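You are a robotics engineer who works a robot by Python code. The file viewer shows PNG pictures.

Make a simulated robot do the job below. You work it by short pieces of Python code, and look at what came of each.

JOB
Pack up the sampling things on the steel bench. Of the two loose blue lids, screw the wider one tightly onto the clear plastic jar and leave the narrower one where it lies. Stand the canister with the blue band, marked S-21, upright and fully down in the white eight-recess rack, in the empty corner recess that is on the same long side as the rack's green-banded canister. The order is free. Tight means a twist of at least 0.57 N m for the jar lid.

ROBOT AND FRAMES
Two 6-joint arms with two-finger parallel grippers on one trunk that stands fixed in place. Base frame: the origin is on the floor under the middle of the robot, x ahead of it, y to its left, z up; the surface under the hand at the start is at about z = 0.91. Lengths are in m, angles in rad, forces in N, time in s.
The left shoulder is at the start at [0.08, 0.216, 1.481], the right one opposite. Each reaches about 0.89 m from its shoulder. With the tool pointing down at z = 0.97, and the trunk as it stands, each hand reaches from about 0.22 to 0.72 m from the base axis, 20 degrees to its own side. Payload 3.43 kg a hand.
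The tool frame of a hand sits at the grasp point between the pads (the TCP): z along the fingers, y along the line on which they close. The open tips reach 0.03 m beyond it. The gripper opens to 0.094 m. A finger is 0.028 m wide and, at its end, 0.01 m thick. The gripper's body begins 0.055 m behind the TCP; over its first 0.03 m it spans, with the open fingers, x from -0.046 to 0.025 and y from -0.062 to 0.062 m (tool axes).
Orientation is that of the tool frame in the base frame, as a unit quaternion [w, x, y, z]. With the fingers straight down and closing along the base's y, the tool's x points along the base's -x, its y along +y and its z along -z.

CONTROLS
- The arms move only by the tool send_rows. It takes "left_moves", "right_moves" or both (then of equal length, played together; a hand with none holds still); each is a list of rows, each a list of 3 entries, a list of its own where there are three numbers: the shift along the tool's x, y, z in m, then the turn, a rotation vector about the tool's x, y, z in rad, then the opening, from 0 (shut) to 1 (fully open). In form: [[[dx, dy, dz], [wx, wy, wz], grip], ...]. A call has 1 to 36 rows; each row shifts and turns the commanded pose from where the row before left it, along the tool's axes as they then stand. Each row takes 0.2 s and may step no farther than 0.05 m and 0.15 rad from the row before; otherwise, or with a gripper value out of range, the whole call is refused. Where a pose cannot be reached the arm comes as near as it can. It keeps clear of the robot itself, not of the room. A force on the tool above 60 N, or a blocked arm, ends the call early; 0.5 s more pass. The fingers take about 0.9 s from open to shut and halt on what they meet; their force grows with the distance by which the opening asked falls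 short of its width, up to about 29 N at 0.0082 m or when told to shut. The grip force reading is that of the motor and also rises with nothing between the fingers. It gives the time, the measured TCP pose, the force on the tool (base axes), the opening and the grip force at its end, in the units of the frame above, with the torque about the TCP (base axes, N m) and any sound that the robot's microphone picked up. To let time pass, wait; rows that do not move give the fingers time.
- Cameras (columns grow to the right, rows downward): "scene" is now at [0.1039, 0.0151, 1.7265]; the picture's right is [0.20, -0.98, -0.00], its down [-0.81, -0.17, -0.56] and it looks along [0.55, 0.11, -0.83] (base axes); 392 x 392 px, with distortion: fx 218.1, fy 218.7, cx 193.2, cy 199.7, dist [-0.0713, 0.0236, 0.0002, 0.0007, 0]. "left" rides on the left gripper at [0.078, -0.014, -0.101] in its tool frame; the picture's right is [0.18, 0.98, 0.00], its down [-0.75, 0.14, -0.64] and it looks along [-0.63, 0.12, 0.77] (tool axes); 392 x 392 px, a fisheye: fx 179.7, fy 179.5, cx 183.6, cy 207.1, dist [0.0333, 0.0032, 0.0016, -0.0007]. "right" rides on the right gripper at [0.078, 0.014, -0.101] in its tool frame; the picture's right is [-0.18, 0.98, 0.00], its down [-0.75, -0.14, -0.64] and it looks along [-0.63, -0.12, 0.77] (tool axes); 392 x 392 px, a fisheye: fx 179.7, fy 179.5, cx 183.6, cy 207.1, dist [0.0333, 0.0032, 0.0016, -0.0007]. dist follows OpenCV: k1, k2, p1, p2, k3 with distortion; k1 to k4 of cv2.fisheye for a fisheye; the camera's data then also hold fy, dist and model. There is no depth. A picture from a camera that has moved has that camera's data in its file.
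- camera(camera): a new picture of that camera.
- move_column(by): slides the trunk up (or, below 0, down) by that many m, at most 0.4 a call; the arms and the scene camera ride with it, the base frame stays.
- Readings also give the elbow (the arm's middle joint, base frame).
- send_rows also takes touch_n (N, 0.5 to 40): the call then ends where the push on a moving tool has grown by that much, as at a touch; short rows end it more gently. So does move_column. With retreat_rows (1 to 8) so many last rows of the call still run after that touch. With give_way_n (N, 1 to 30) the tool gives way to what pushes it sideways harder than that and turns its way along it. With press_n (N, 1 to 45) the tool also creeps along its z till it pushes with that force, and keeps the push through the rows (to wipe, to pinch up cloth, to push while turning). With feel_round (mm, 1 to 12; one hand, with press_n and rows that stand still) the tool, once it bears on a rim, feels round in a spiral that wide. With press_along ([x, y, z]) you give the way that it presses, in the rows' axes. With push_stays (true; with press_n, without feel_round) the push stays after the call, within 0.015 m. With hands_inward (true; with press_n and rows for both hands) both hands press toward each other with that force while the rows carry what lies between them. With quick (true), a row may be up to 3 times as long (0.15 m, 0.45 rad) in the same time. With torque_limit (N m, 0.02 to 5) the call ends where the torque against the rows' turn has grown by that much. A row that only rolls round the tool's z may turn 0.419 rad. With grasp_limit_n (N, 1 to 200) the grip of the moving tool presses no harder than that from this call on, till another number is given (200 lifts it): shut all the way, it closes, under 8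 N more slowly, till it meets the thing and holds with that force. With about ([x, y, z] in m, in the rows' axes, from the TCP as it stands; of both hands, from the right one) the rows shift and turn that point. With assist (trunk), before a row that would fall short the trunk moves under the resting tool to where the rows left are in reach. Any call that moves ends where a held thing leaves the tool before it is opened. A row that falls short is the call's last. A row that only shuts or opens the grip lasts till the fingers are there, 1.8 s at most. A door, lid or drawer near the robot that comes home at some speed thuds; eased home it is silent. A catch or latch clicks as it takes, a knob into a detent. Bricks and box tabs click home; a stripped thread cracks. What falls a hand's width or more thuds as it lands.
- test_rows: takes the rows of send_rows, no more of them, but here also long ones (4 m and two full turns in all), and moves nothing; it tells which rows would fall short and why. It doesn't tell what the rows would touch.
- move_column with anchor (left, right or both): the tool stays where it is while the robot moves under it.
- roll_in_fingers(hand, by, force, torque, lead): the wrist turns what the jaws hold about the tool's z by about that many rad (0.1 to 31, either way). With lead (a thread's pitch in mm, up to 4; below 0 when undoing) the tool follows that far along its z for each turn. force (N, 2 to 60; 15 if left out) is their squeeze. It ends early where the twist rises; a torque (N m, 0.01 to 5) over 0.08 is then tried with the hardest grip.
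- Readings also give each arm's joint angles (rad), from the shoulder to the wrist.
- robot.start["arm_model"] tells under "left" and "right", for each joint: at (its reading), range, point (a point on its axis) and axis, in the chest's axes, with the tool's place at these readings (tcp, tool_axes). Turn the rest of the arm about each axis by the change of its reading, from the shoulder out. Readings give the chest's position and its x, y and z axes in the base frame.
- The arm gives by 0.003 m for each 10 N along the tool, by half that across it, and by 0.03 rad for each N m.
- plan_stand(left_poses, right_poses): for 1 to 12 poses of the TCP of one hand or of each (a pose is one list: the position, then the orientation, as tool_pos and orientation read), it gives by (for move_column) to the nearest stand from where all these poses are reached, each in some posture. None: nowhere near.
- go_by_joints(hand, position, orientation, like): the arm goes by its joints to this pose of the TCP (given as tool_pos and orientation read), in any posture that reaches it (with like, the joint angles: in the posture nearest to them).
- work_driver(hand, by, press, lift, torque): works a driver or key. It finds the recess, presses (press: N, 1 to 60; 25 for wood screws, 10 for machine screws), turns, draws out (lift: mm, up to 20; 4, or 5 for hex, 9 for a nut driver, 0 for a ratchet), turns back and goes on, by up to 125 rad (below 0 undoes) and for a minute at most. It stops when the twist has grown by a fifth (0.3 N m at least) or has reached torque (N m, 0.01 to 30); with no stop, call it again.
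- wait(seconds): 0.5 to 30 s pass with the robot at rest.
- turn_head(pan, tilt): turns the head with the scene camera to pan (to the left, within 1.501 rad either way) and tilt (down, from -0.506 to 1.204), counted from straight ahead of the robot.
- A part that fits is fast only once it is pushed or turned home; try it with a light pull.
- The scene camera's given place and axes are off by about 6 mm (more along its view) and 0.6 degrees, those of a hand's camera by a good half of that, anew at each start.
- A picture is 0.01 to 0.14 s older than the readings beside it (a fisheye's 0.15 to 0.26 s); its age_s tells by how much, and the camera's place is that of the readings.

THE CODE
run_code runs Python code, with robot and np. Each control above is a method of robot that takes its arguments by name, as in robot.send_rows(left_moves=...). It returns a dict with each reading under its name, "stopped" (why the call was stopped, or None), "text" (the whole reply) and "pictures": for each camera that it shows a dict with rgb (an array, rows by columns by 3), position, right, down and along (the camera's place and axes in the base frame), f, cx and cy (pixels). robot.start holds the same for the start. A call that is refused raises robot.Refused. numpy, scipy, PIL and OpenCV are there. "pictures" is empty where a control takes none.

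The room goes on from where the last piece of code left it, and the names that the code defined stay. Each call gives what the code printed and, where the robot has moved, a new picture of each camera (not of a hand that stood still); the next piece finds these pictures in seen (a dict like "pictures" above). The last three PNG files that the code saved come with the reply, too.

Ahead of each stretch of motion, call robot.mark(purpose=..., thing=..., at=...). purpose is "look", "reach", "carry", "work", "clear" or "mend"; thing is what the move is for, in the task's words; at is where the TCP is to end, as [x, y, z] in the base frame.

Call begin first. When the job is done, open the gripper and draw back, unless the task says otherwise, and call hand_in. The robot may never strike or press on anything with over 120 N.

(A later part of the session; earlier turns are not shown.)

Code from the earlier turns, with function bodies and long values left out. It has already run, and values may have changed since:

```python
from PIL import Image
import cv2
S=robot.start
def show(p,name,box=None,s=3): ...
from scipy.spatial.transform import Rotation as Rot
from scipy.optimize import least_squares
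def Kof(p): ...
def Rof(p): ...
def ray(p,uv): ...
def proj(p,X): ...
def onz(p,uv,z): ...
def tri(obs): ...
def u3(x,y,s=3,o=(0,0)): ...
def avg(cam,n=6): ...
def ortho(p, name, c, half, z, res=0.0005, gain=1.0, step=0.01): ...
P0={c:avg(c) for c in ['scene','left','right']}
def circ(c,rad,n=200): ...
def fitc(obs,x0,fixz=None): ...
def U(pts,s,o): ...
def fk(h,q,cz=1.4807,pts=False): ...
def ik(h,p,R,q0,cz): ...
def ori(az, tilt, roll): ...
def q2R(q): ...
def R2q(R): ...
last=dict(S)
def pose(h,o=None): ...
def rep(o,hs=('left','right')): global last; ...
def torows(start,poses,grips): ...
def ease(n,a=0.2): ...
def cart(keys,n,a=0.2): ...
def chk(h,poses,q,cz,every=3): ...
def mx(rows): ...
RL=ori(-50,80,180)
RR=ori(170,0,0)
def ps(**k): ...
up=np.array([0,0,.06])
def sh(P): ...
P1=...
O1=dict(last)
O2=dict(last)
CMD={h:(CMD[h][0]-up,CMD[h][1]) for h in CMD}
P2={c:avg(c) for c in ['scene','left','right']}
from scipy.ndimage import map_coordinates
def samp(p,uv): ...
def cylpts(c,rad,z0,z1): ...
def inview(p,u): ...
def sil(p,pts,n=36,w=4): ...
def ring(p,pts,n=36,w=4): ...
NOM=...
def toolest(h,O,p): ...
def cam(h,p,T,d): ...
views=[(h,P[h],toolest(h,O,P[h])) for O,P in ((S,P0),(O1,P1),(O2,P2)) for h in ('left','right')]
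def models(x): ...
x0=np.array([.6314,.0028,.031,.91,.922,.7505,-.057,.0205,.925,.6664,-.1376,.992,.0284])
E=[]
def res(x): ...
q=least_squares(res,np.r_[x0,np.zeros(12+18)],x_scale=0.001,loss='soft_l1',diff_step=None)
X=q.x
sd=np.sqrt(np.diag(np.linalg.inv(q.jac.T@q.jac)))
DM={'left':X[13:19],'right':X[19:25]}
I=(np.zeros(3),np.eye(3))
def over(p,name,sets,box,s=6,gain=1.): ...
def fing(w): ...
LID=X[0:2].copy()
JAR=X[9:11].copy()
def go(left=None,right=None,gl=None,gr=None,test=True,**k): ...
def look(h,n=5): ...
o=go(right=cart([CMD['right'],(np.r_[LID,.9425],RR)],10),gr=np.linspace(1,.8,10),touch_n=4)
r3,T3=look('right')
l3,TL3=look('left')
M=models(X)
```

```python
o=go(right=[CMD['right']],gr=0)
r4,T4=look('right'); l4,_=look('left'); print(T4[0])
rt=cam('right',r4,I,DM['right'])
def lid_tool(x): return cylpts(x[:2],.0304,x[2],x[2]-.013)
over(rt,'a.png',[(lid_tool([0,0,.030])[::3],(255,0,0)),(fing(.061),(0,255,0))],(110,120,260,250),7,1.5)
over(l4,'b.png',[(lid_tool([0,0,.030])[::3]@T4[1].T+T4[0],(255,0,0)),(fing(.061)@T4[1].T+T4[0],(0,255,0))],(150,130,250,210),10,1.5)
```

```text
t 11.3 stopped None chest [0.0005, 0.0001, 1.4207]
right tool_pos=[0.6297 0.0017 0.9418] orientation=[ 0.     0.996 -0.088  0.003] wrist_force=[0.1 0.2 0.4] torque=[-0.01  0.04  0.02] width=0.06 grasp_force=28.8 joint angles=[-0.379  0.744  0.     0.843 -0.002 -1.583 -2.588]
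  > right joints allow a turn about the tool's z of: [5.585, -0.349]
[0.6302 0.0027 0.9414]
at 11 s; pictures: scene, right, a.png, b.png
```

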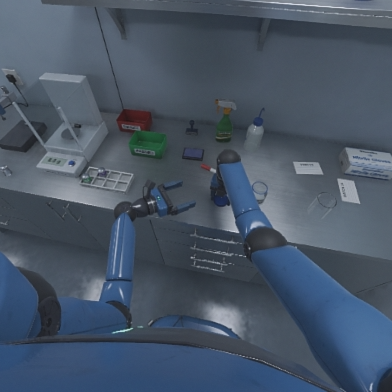

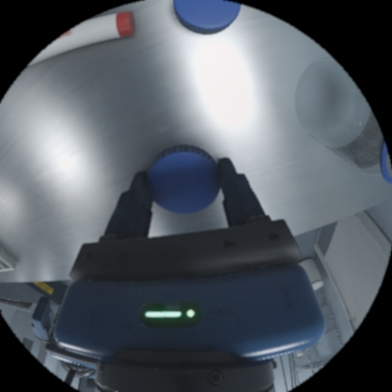

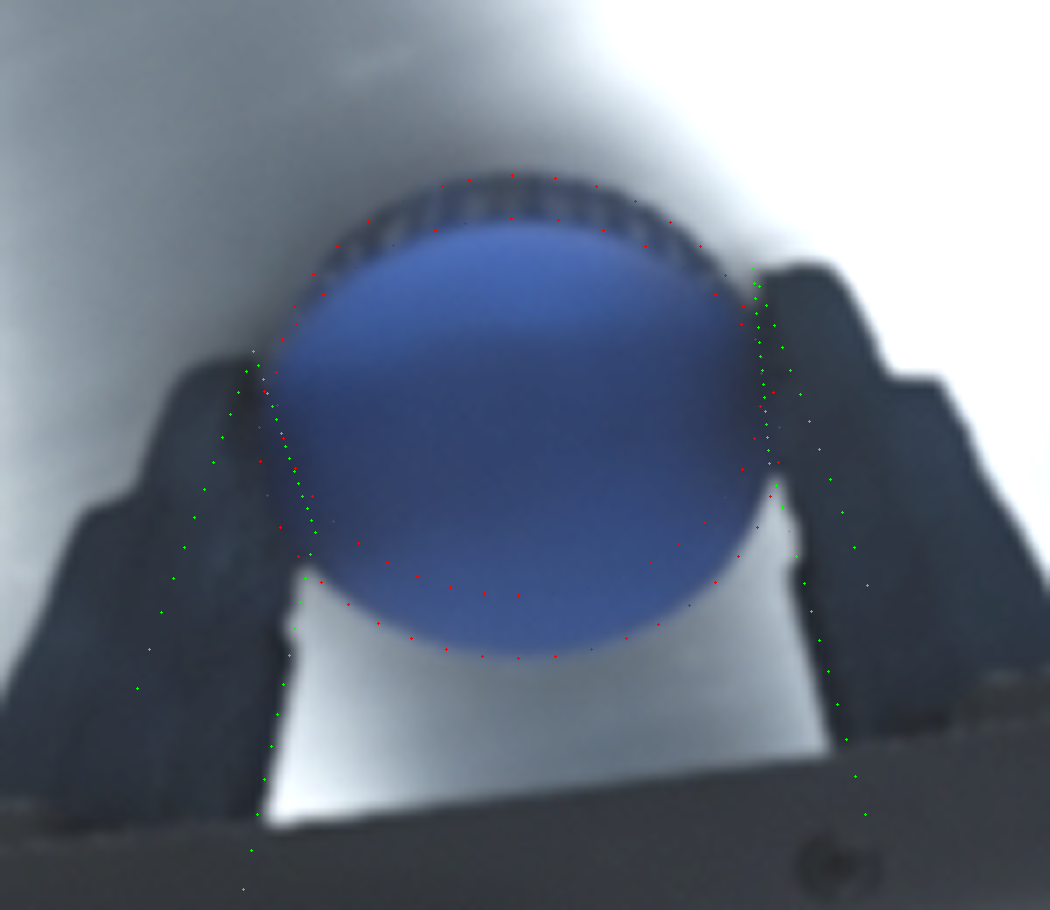

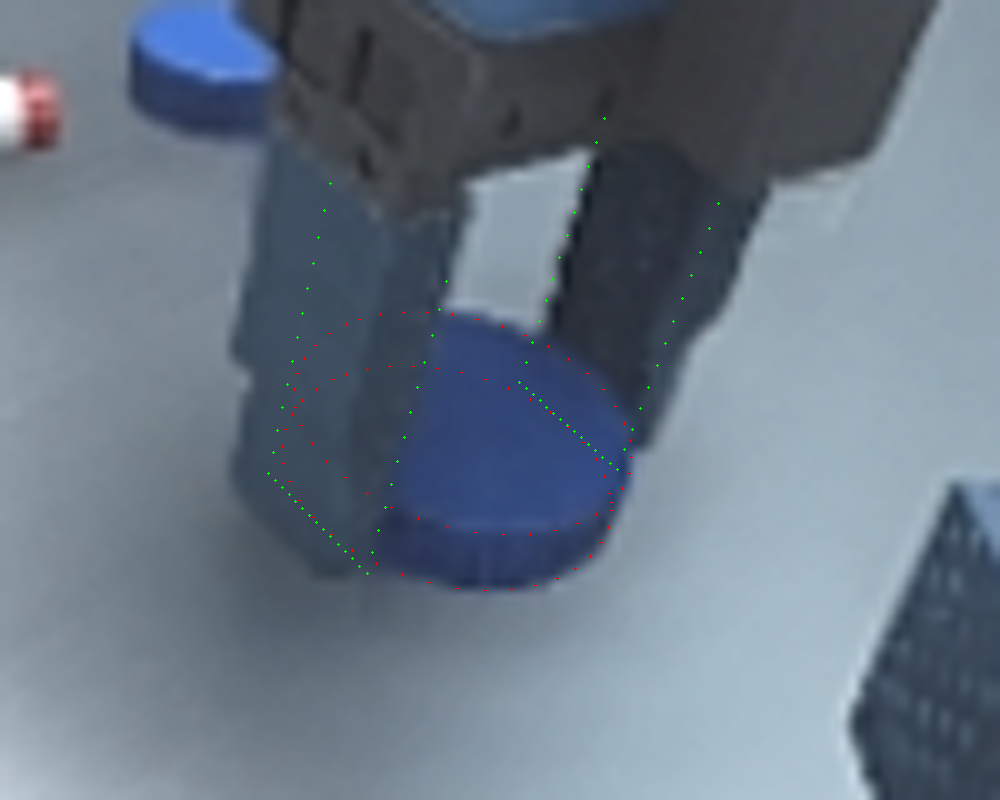

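```python
zl=RL[:,2]; GL=np.r_[JAR,.953]-0.015*zl
RPc=cart([CMD['right'],(np.r_[LID+[.001,-.004],.995],RR),(np.r_[LID+.35*(JAR-LID),1.046],RR),(np.r_[JAR,1.043],RR)],14)
LPc=cart([CMD['left'],(GL-.12*zl+[0,0,.003],RL),(GL-.06*zl,RL),(GL,RL)],21,.3)
RPc=RPc+[RPc[-1]]*10; LPc=[CMD['left']]*3+LPc
for (a,_),(b,_) in list(zip(LPc,RPc))[::2]: print(a,b,round(np.linalg.norm((a-b)[:2]),3),(RL.T@(a-GL)).round(4))
robot.mark(purpose='carry',thing='wider blue lid',at=[*JAR,1.02])
o=go(left=LPc,right=RPc,gl=1,gr=0)
r5,T5=look('right'); l5,TL5=look('left'); print(T5[0],TL5[0],GL)
jm=np.r_[circ(X[9:12],X[12],60),circ([*JAR,.911],.033,60)]
over(r5,'a.png',[(jm,(255,0,0)),(lid_tool([0,0,.030])[::3]@T5[1].T+T5[0],(0,255,0))],(90,100,290,270),6,1.3)
over(l5,'b.png',[(jm,(255,0,0)),(lid_tool([0,0,.030])[::3]@T5[1].T+T5[0],(0,255,0))],(80,30,320,260),5,1.3)
```

```text
[0.5502 0.1495 1.0211] [0.6305 0.0031 0.949 ] 0.167 [ 0.0161 -0.096  -0.286 ]
[0.5502 0.1495 1.0211] [0.631  0.0012 0.98  ] 0.169 [ 0.0161 -0.096  -0.286 ]
[0.5503 0.1364 1.0186] [ 0.6333 -0.0077  1.0133] 0.166 [ 0.0154 -0.0877 -0.2756]
[0.5514 0.1107 1.0135] [ 0.64   -0.0347  1.0426] 0.17 [ 0.0139 -0.072  -0.2547]
[0.5548 0.0743 1.0058] [ 0.6473 -0.0641  1.046 ] 0.166 [ 0.0116 -0.0512 -0.2237]
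[0.5606 0.0376 0.9976] [ 0.6557 -0.0979  1.0453] 0.166 [ 0.009  -0.0321 -0.1909]
[0.5685 0.0031 0.9893] [ 0.6637 -0.1304  1.0435] 0.164 [ 0.0063 -0.0159 -0.1585]
[ 0.578  -0.0294  0.981 ] [ 0.6654 -0.1372  1.043 ] 0.139 [ 0.0035 -0.0023 -0.1265]
[ 0.5966 -0.0589  0.9724] [ 0.6654 -0.1372  1.043 ] 0.104 [ 0.001   0.0024 -0.091 ]
[ 0.6231 -0.0867  0.9645] [ 0.6654 -0.1372  1.043 ] 0.066 [-0.0002 -0.     -0.0519]
[ 0.6419 -0.1091  0.9591] [ 0.6654 -0.1372  1.043 ] 0.037 [-0.0003  0.     -0.0221]
[ 0.6532 -0.1225  0.9563] [ 0.6654 -0.1372  1.043 ] 0.019 [-0.0001  0.     -0.0044]
t 16.5 stopped None chest [0.0007, -0.0001, 1.4207]
left tool_pos=[ 0.657  -0.1285  0.956 ] orientation=[ 0.272  0.693 -0.323  0.584] wrist_force=[-0.2  0.  -1. ] torque=[ 0.   -0.01  0.02] width=0.0942 grasp_force=0.0 joint angles=[-0.4    0.435  0.     0.88   1.696 -0.468  1.342]
right tool_pos=[ 0.6644 -0.1396  1.0405] orientation=[ 0.     0.996 -0.088  0.003] wrist_force=[-0.3 -0.8 -0.3] torque=[ 0.02 -0.01  0.  ] width=0.06 grasp_force=29.2 joint angles=[-0.133  0.756  0.     1.134 -0.002 -1.887 -2.834]
  > left joints allow a turn about the tool's z of: [4.363, -1.571]
  > right joints allow a turn about the tool's z of: [5.76, -0.175]
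[ 0.6647 -0.1396  1.0408] [ 0.6573 -0.1269  0.9558] [ 0.6559 -0.1258  0.9556]
at 17 s; pictures: scene, right, left, a.png, b.png
```

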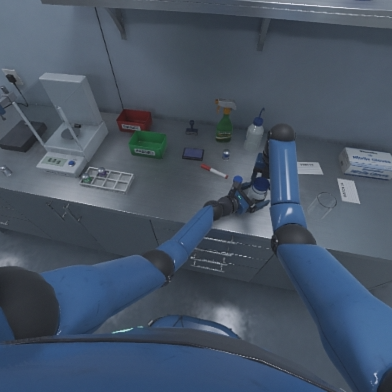

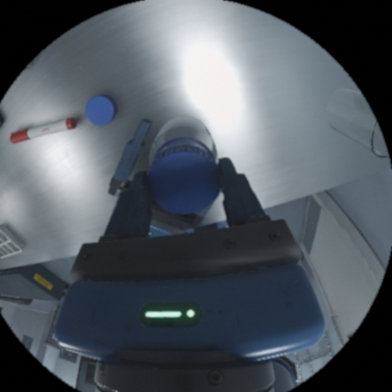

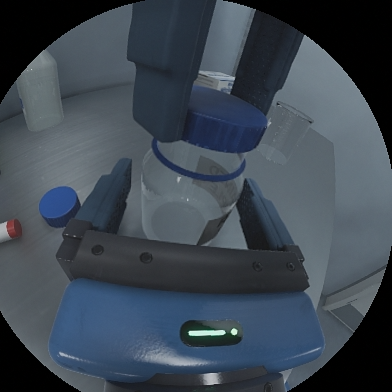

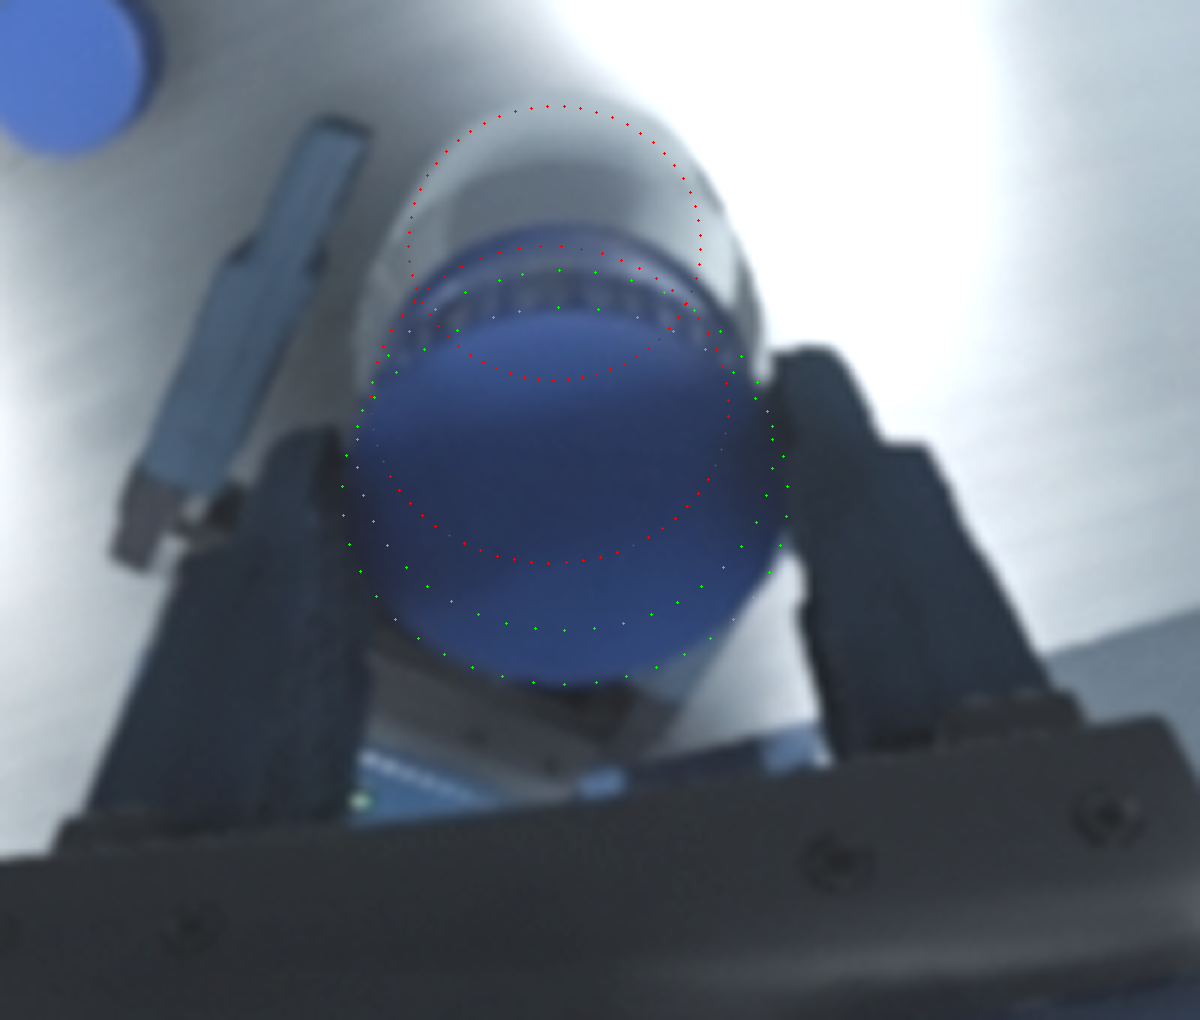

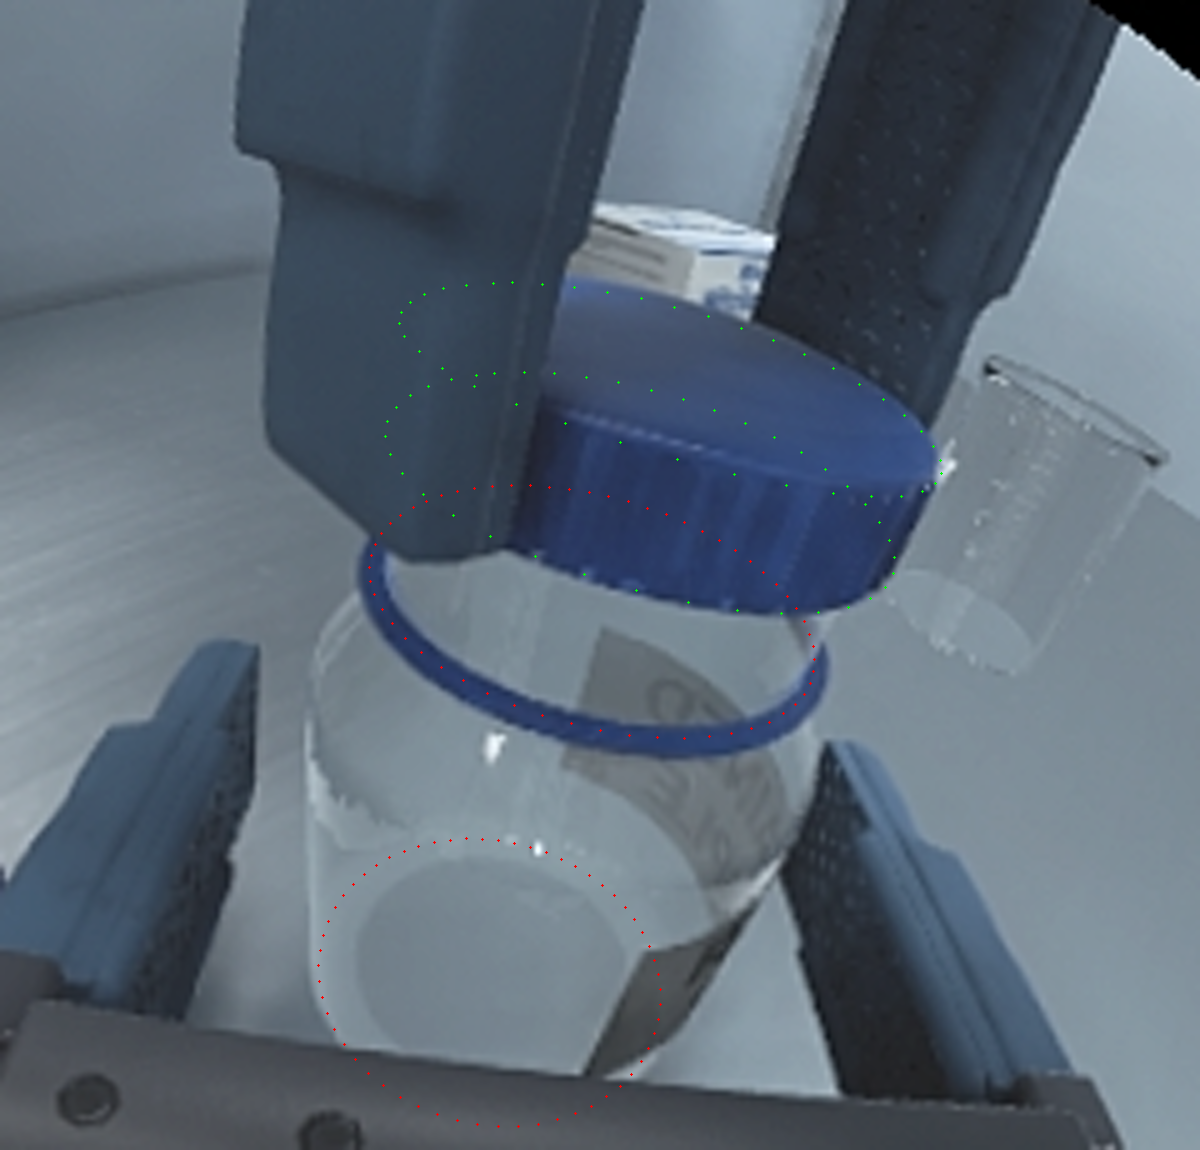

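```python
robot.mark(purpose='reach',thing='clear plastic jar',at=GL.tolist())
o=go(left=[CMD['left']],gl=0)
r6,T6=look('right'); l6,TL6=look('left'); print(T6[0],TL6[0])
jm=np.r_[circ(X[9:12],X[12],60),circ([*JAR,.911],.033,60)]
over(r6,'a.png',[(jm,(255,0,0)),(lid_tool([0,0,.030])[::3]@T6[1].T+T6[0],(0,255,0))],(130,110,240,220),10,1.3)
over(l6,'b.png',[(jm,(255,0,0)),(lid_tool([0,0,.030])[::3]@T6[1].T+T6[0],(0,255,0))],(130,70,280,210),8,1.3)
```

```text
t 17.9 stopped None chest [0.0003, -0.0, 1.4207]
left tool_pos=[ 0.657  -0.1282  0.9563] orientation=[ 0.272  0.694 -0.322  0.583] wrist_force=[0.  0.4 0.3] torque=[-0.04  0.01  0.03] width=0.0705 grasp_force=28.5 joint angles=[-0.4    0.435  0.     0.881  1.693 -0.469  1.347]
  > left joints allow a turn about the tool's z of: [4.363, -1.571]
[ 0.6644 -0.1395  1.041 ] [ 0.6573 -0.1266  0.956 ]
at 18 s; pictures: scene, left, a.png, b.png
```

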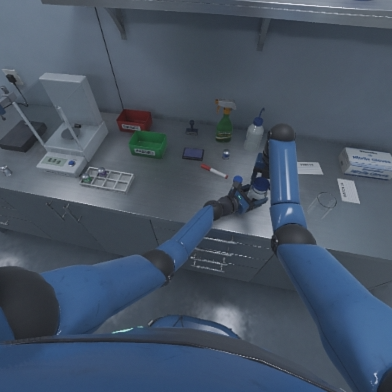

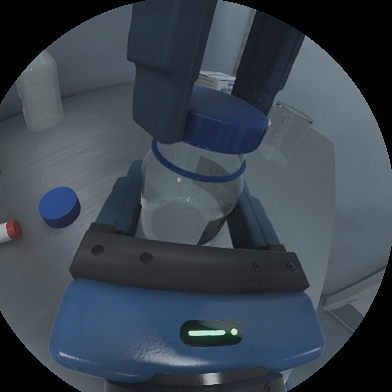

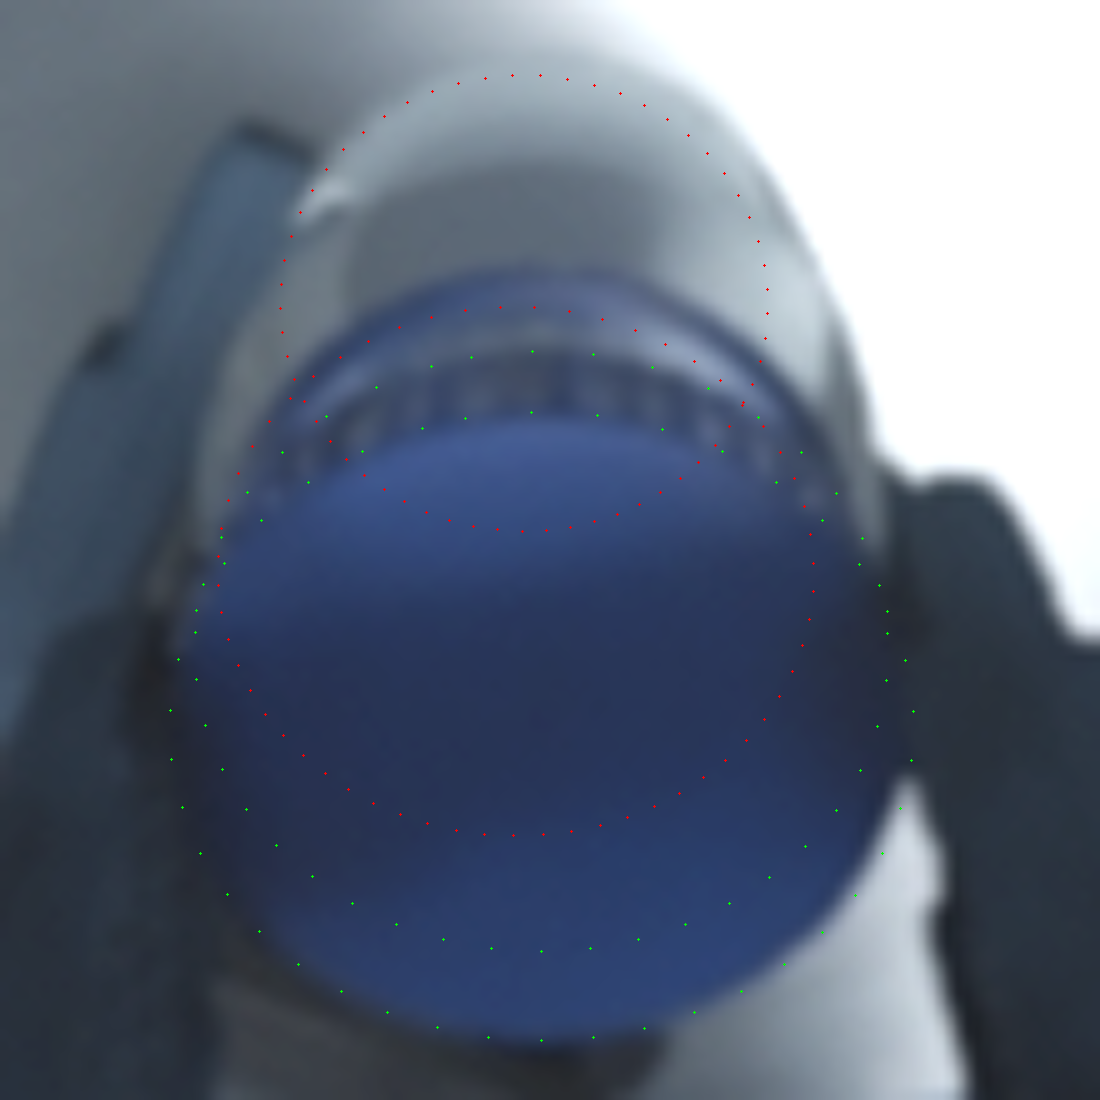

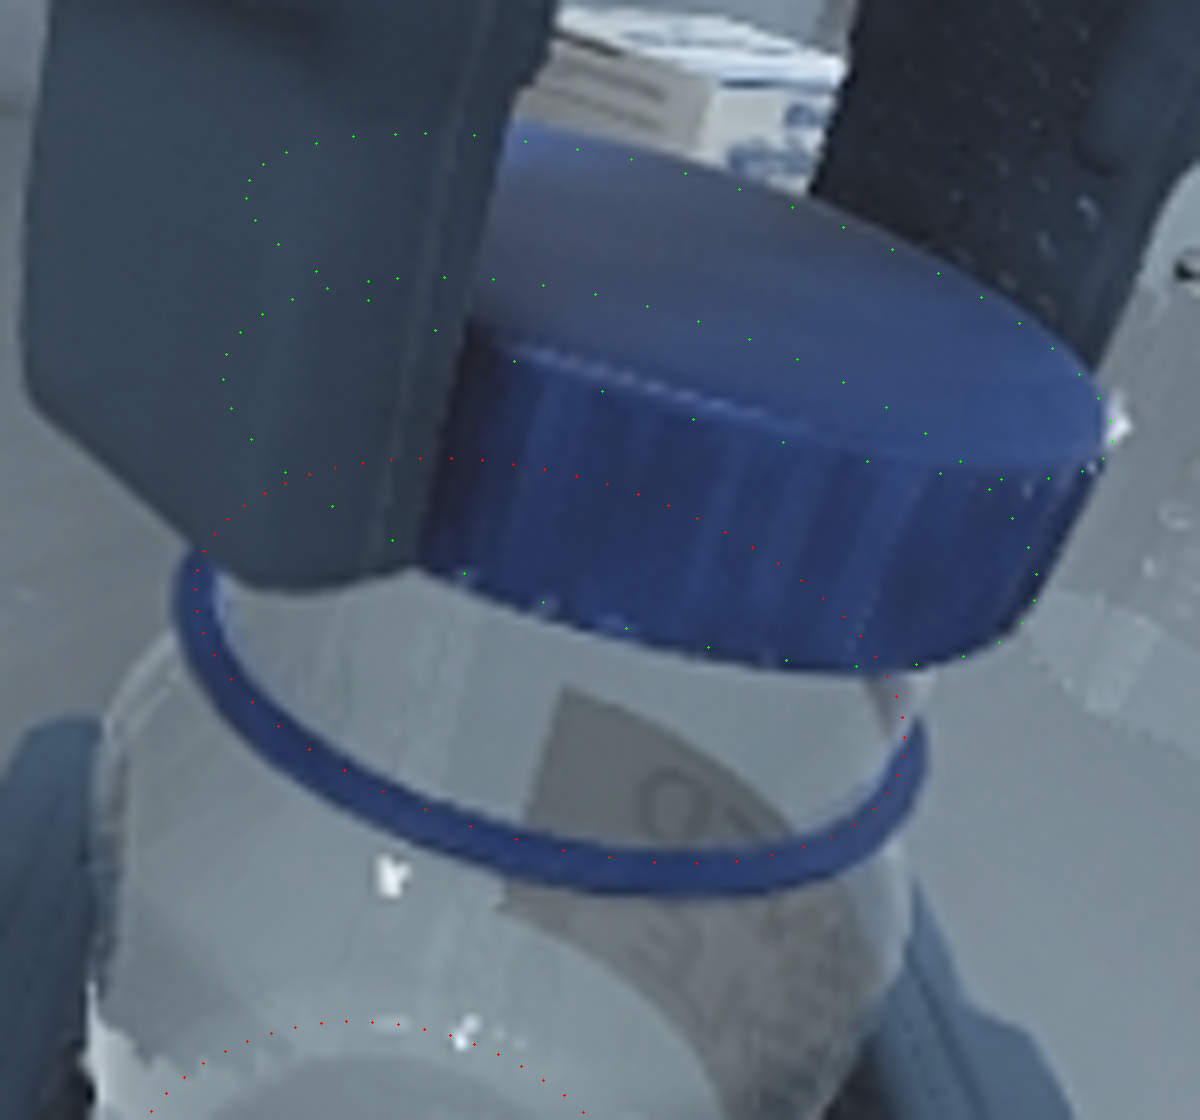

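```python
def snap(p,pts,c,w=2.5):
    out=[]
    for u in np.array(pts):
        uv=proj(p,c); k=np.argmin(np.linalg.norm(uv-u,axis=1)); tg=uv[(k+2)%len(uv)]-uv[k-2]; N=np.array([tg[1],-tg[0]]); N/=np.linalg.norm(N)
        if N@(u-uv.mean(0))<0: N=-N
        t=np.linspace(-w,w,51); cc=samp(p,u+t[:,None]*N); v=cc[:,0]+.5*cc[:,1]
        g=np.gradient(cv2.GaussianBlur(v[:,None],(1,0),0,sigmaY=4)[:,0]); out.append(u+t[np.argmax(g)]*N)
    return np.array(out)
cr=circ([*JAR,.993],.03)
rl=snap(l6,U([(172,600),(183,660),(230,730),(320,798),(430,850),(560,886),(690,899),(800,886),(880,845),(922,785),(927,745)],8,(130,70)),cr)
rr_=snap(r6,U([(262,425),(310,358),(385,300),(460,272),(540,262),(620,272),(700,305),(770,360),(822,430)],10,(130,110)),cr)
print('ring',fitc([(l6,rl),(r6,rr_)],[*JAR,.993,.03]))
for z in (.992,.993,.994): print(z,fitc([(l6,rl)],[*JAR,.993,.03],z),fitc([(r6,rr_)],[*JAR,.993,.03],z))
cb=circ(T6[0]-[0,0,.03],.0304)
bl=snap(l6,U([(430,573),(530,612),(650,645),(760,667),(860,674),(950,662),(1010,635)],8,(130,70)),cb)
br=snap(r6,U([(380,385),(460,355),(540,347),(620,355),(700,385),(760,420)],10,(130,110)),cb)
print('lid bottom',fitc([(l6,bl),(r6,br)],[*JAR,1.01,.03]))
tl=U([(530,120),(650,146),(780,185),(900,238),(1000,295),(1080,360),(1107,420),(1060,460),(950,462),(830,438),(680,395),(540,350)],8,(130,70))
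tr=U([(540,418),(400,440),(680,442),(290,500),(790,505),(540,1042),(360,1000),(720,992),(850,880),(260,920)],10,(130,110))
print('lid top',fitc([(l6,tl),(r6,tr)],[*JAR,1.024,.03]))
print(fk('right',last['right_joint angles'],1.4207), pose('right'))
pp=dict(l6); im=l6['rgb'].astype(float); pp['rgb']=np.clip((im-60)*3.5,0,255).astype(np.uint8); show(pp,'a.png',(135,120,265,200),9)
```

```text
ring (array([ 0.6656, -0.1391,  0.9914,  0.0307]), np.float64(0.3953020563161813))
0.992 (array([ 0.6658, -0.1385,  0.993 ,  0.0309]), np.float64(0.14037722489314203)) (array([ 0.6666, -0.1401,  0.984 ,  0.0296]), np.float64(0.20372051471553498))
0.993 (array([ 0.6649, -0.137 ,  0.993 ,  0.0303]), np.float64(0.13796405391736538)) (array([ 0.6671, -0.1402,  0.993 ,  0.0295]), np.float64(0.20240788972409451))
0.994 (array([ 0.6641, -0.1354, -0.2106,  0.0298]), np.float64(0.13555088279238728)) (array([ 0.6676, -0.1404,  0.9977,  0.0293]), np.float64(0.20109526499907296))
lid bottom (array([ 0.6647, -0.1394,  1.0097,  0.03  ]), np.float64(0.14537568866547357))
lid top (array([ 0.6653, -0.1388,  1.0254,  0.0305]), np.float64(1.2097197110393518))
(array([ 0.6637, -0.1378,  1.0423]), array([[ 0.9847, -0.1743,  0.0035],
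       [-0.1743, -0.9847, -0.0015],
       [ 0.0037,  0.0009, -1.    ]])) (array([ 0.6641, -0.1395,  1.0407]), array([[ 0.9845, -0.1753,  0.006 ],
       [-0.1753, -0.9845, -0.0005],
       [ 0.006 , -0.0005, -1.    ]]))
at 18 s; pictures: a.png
```

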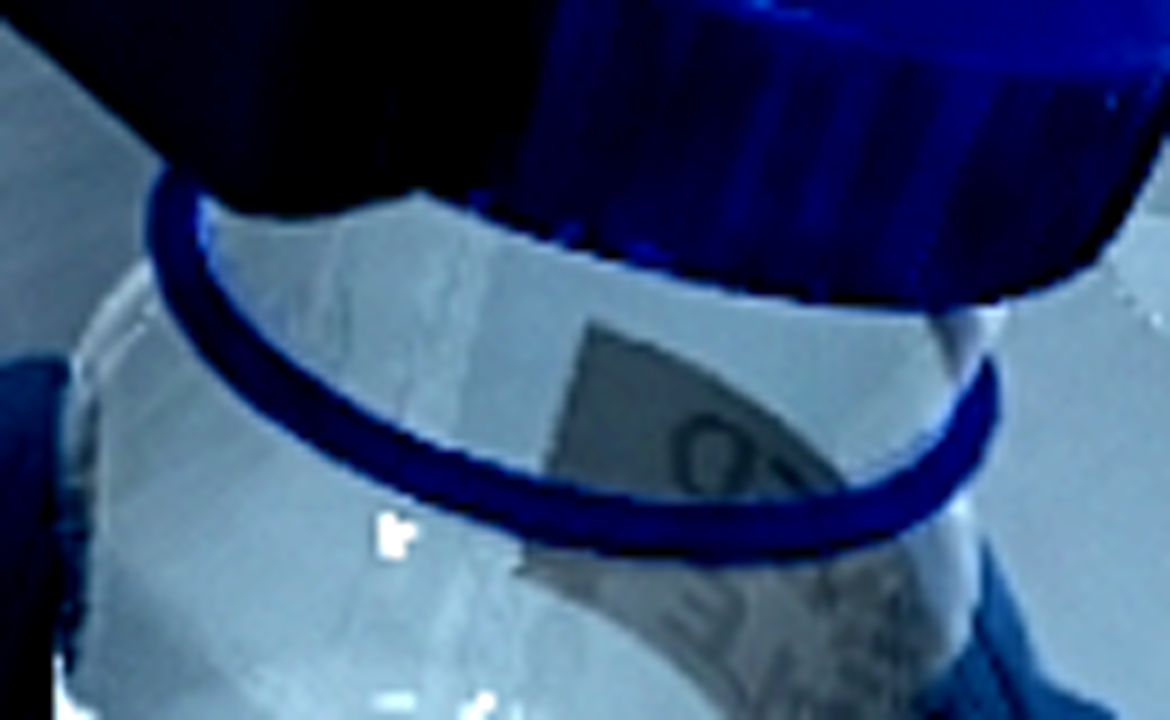

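```python
CMD['right']=(np.array([.6646,-.1394,1.0408]),RR); JA=np.array([.6656,-.1386])
robot.mark(purpose='carry',thing='wider blue lid',at=[*JA,1.028])
o=go(right=[(np.r_[JA,1.0408-.0015*(i+1)],RR) for i in range(12)],gr=0,touch_n=3)
print(o['left_wrist_force'],o['left_torque'])
r7,T7=look('right'); l7,TL7=look('left'); print(T7[0],TL7[0])
over(l7,'b.png',[(circ([.6656,-.1386,.992],.0307,60),(255,0,0)),(lid_tool([0,0,.031])[::3]@T7[1].T+T7[0],(0,255,0))],(130,70,280,210),8,1.3)
show(r7,'a.png',(130,110,240,220),8)
```

```text
t 20.4 stopped stopped in row 10 (right hand): the force on the tool changed by as much as was asked; the commanded pose now lies on the row's line, as far along as the tool got chest [0.0001, -0.0, 1.4207]
right tool_pos=[ 0.6648 -0.1381  1.032 ] orientation=[ 0.002  0.996 -0.089  0.   ] wrist_force=[-0.5  0.2  0. ] torque=[-0.04  0.03 -0.01] width=0.06 grasp_force=29.5 joint angles=[-0.134  0.756  0.     1.1   -0.003 -1.857 -2.831]
  > right joints allow a turn about the tool's z of: [5.76, -0.175]
  > stopped in row 10 (right hand): the force on the tool changed by as much as was asked; the commanded pose now lies on the row's line, as far along as the tool got
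[-0.7, 0.2, 2.1] [0.07, -0.01, 0.01]
[ 0.665  -0.1383  1.0314] [ 0.6569 -0.1258  0.9558]
at 20 s; pictures: scene, right, b.png, a.png
```

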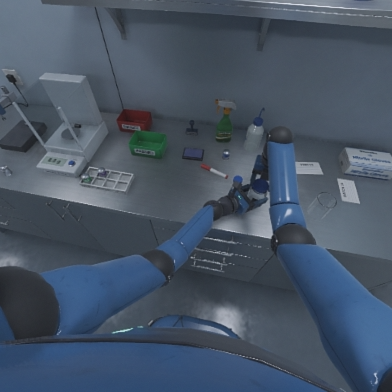

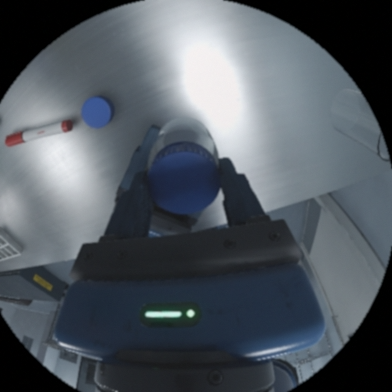

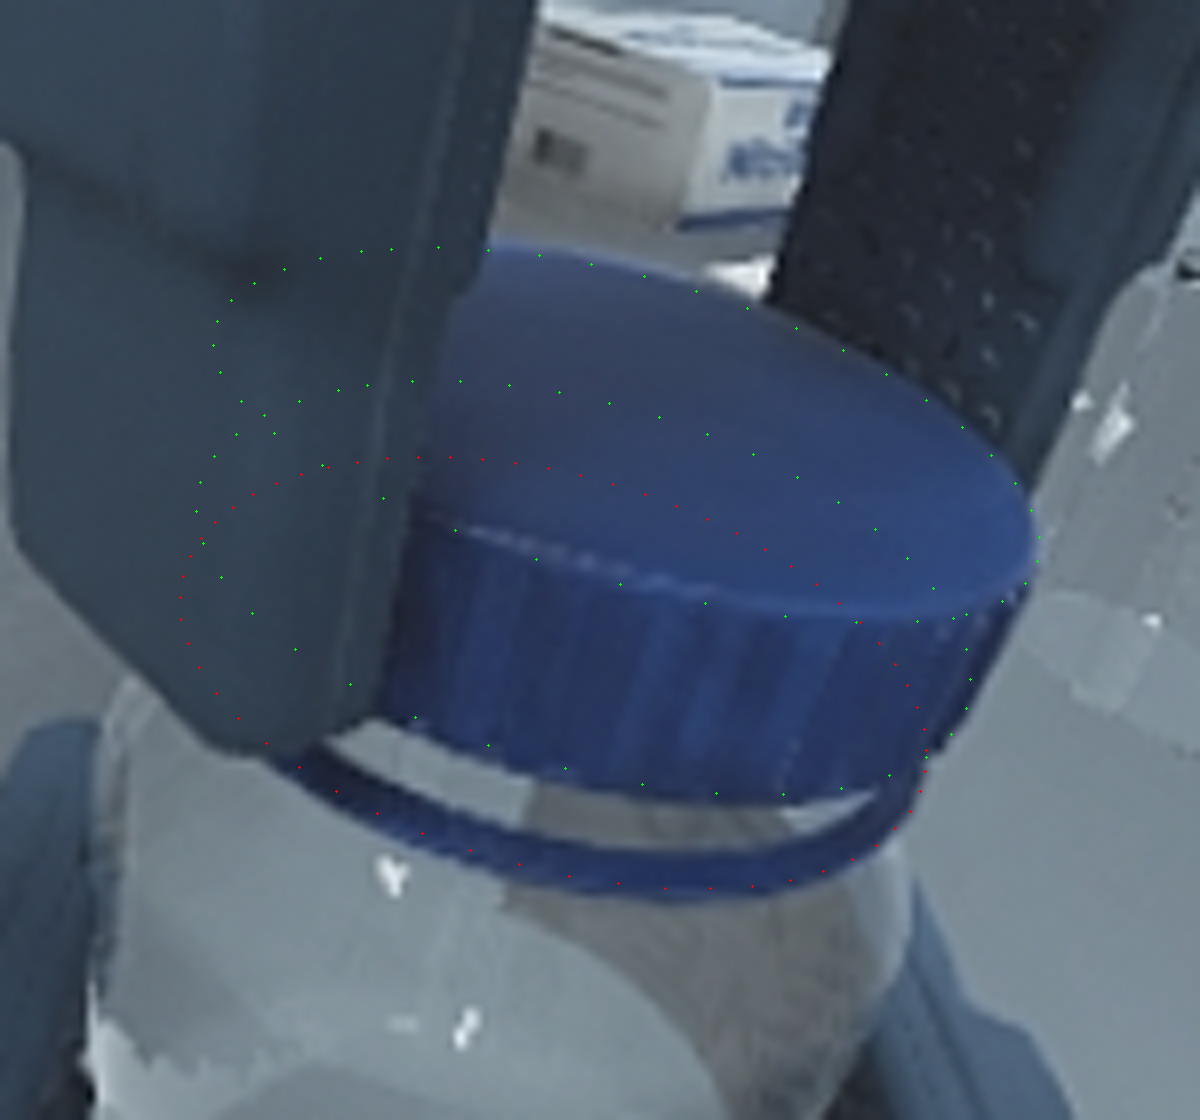

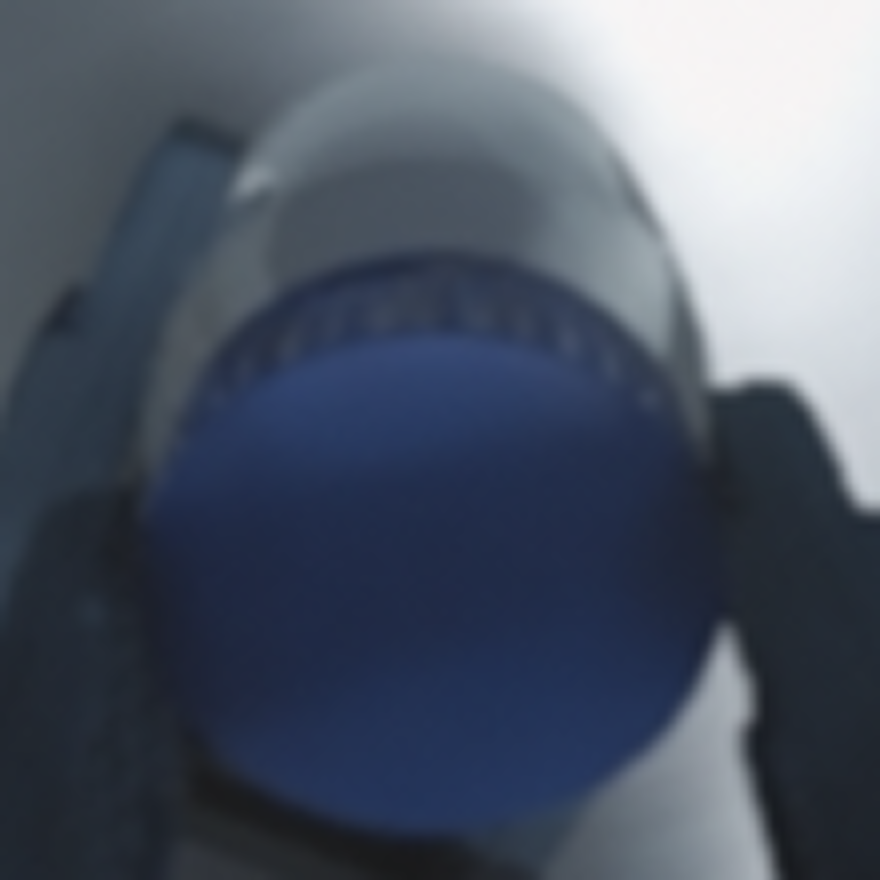

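```python
robot.mark(purpose='work',thing='wider blue lid',at=[*JA,1.028])
o=robot.send_rows(right_moves=[[[0,0,0],[0,0,w],0] for w in [.05,.12]+[.2]*13],press_n=6,torque_limit=0.35); rep(o)
r8,T8=look('right'); l8,TL8=look('left'); print(T8[0],TL8[0])
over(l8,'b.png',[],(130,70,280,210),8,1.3)
show(r8,'a.png')
```

```text
t 23.8 stopped None chest [-0.0013, -0.0003, 1.4203]
left tool_pos=[ 0.6564 -0.1267  0.9559] orientation=[ 0.27   0.696 -0.322  0.583] wrist_force=[1.6 0.9 0.8] torque=[ 0.    0.08 -0.03] width=0.0705 grasp_force=28.9 joint angles=[-0.398  0.436  0.     0.876  1.689 -0.471  1.349]
right tool_pos=[ 0.6649 -0.137   1.0293] orientation=[ 0.    -0.1    0.995  0.   ] wrist_force=[-1.6 -1.   5.6] torque=[0.05 0.07 0.07] width=0.06 grasp_force=28.9 joint angles=[-0.133  0.754  0.     1.096  0.    -1.85  -0.07 ]
  > right joints allow a turn about the tool's z of: [2.967, -2.793]
[ 0.6653 -0.1372  1.0291] [ 0.6576 -0.1261  0.9558]
at 24 s; pictures: scene, right, b.png, a.png
```

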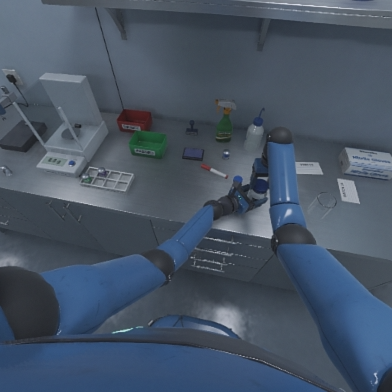

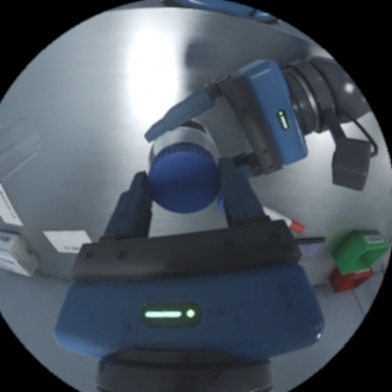

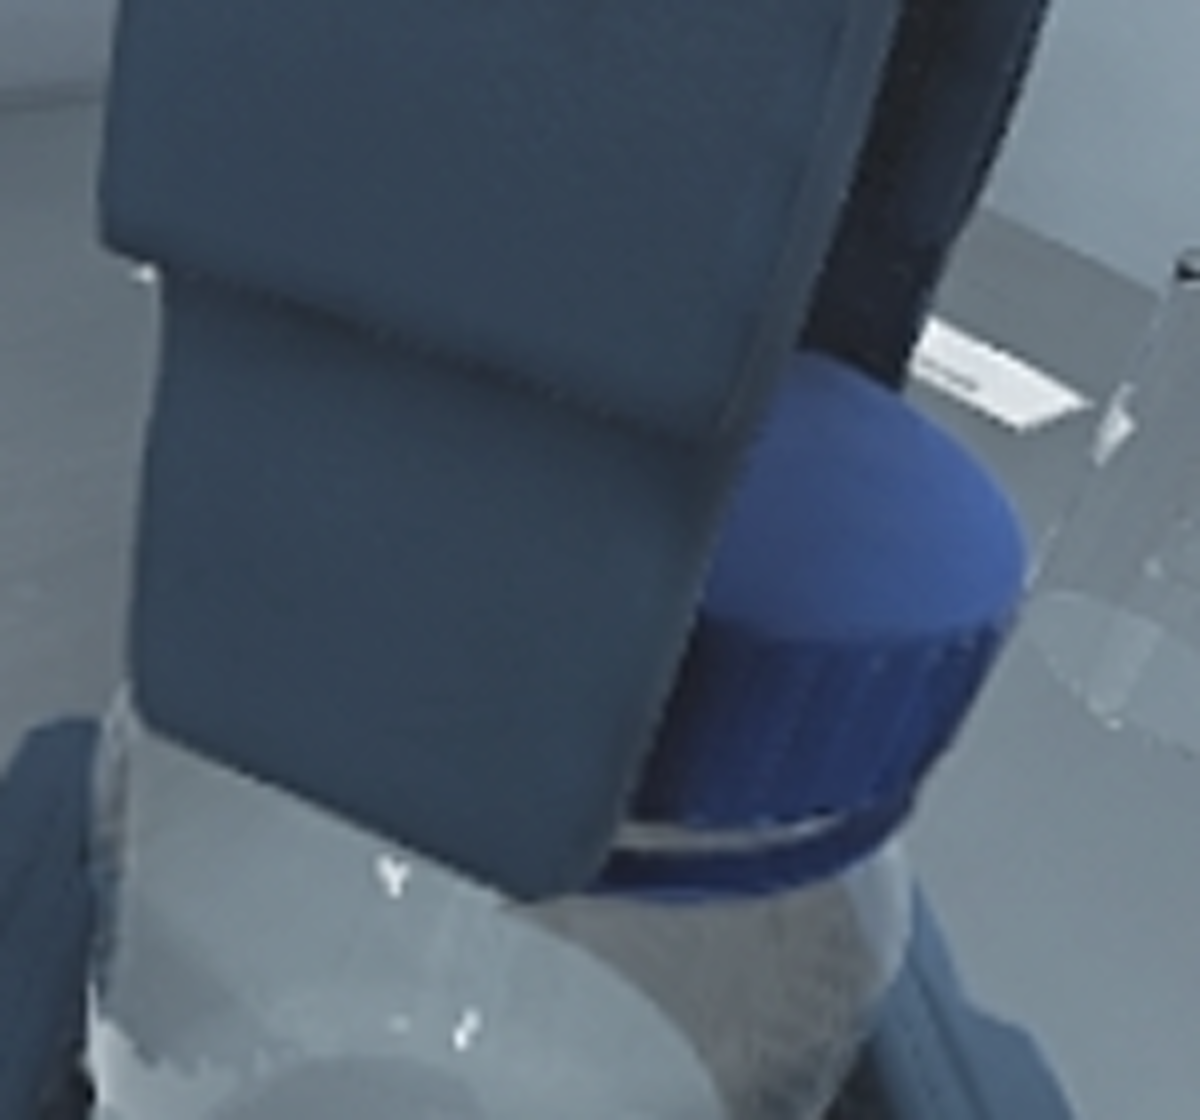

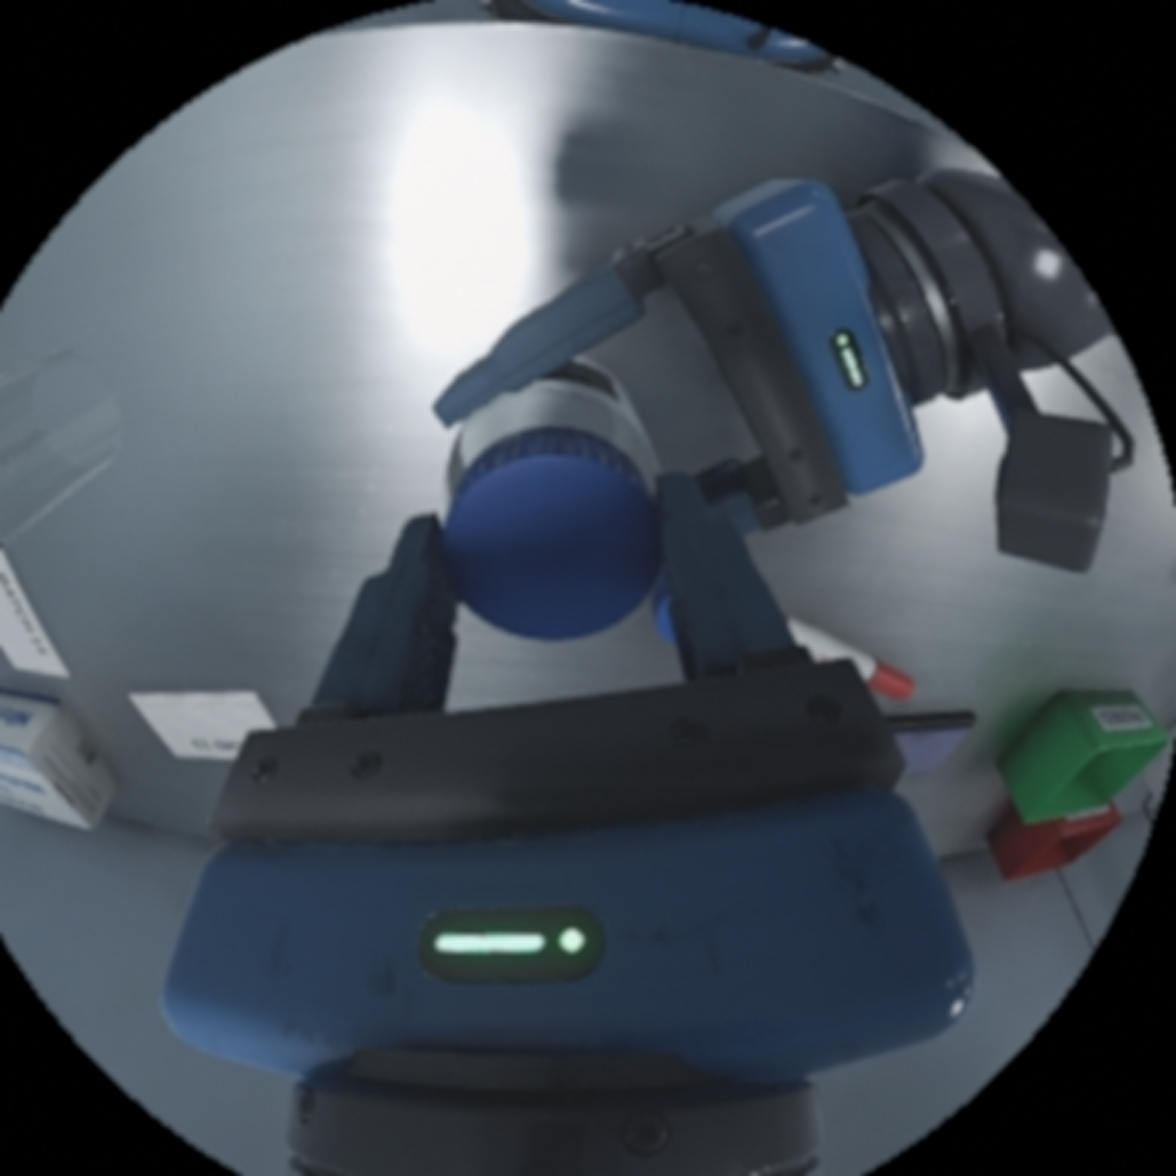

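```python
o=robot.send_rows(right_moves=[[[0,0,0],[0,0,w],0] for w in [.1]+[.15]*7+[.1]*3+[.07]*19],press_n=6,torque_limit=0.18); rep(o)
r9,T9=look('right'); l9,TL9=look('left'); print(T9[0],TL9[0])
over(l9,'b.png',[],(130,70,280,210),8,1.3)
```

```text
t 27.1 stopped stopped in row 14 (right hand): the torque grew by the amount asked; the commanded pose is now the measured one chest [-0.0001, 0.0002, 1.4198]
left tool_pos=[ 0.6566 -0.1266  0.956 ] orientation=[ 0.27   0.695 -0.321  0.584] wrist_force=[-0.1 -0.9  2.1] torque=[ 0.   -0.03  0.33] width=0.0705 grasp_force=28.7 joint angles=[-0.4    0.433  0.     0.883  1.688 -0.464  1.351]
right tool_pos=[ 0.6651 -0.1367  1.0278] orientation=[0.003 0.629 0.777 0.   ] wrist_force=[0.8 1.  0.3] torque=[ 0.04 -0.02 -0.35] width=0.06 grasp_force=28.8 joint angles=[-0.134  0.75   0.     1.101 -0.003 -1.848  1.496]
  > right joints allow a turn about the tool's z of: [1.396, -4.363]
  > stopped in row 14 (right hand): the torque grew by the amount asked; the commanded pose is now the measured one
[ 0.6658 -0.1377  1.0286] [ 0.6569 -0.1264  0.9555]
at 27 s; pictures: scene, right, b.png
```

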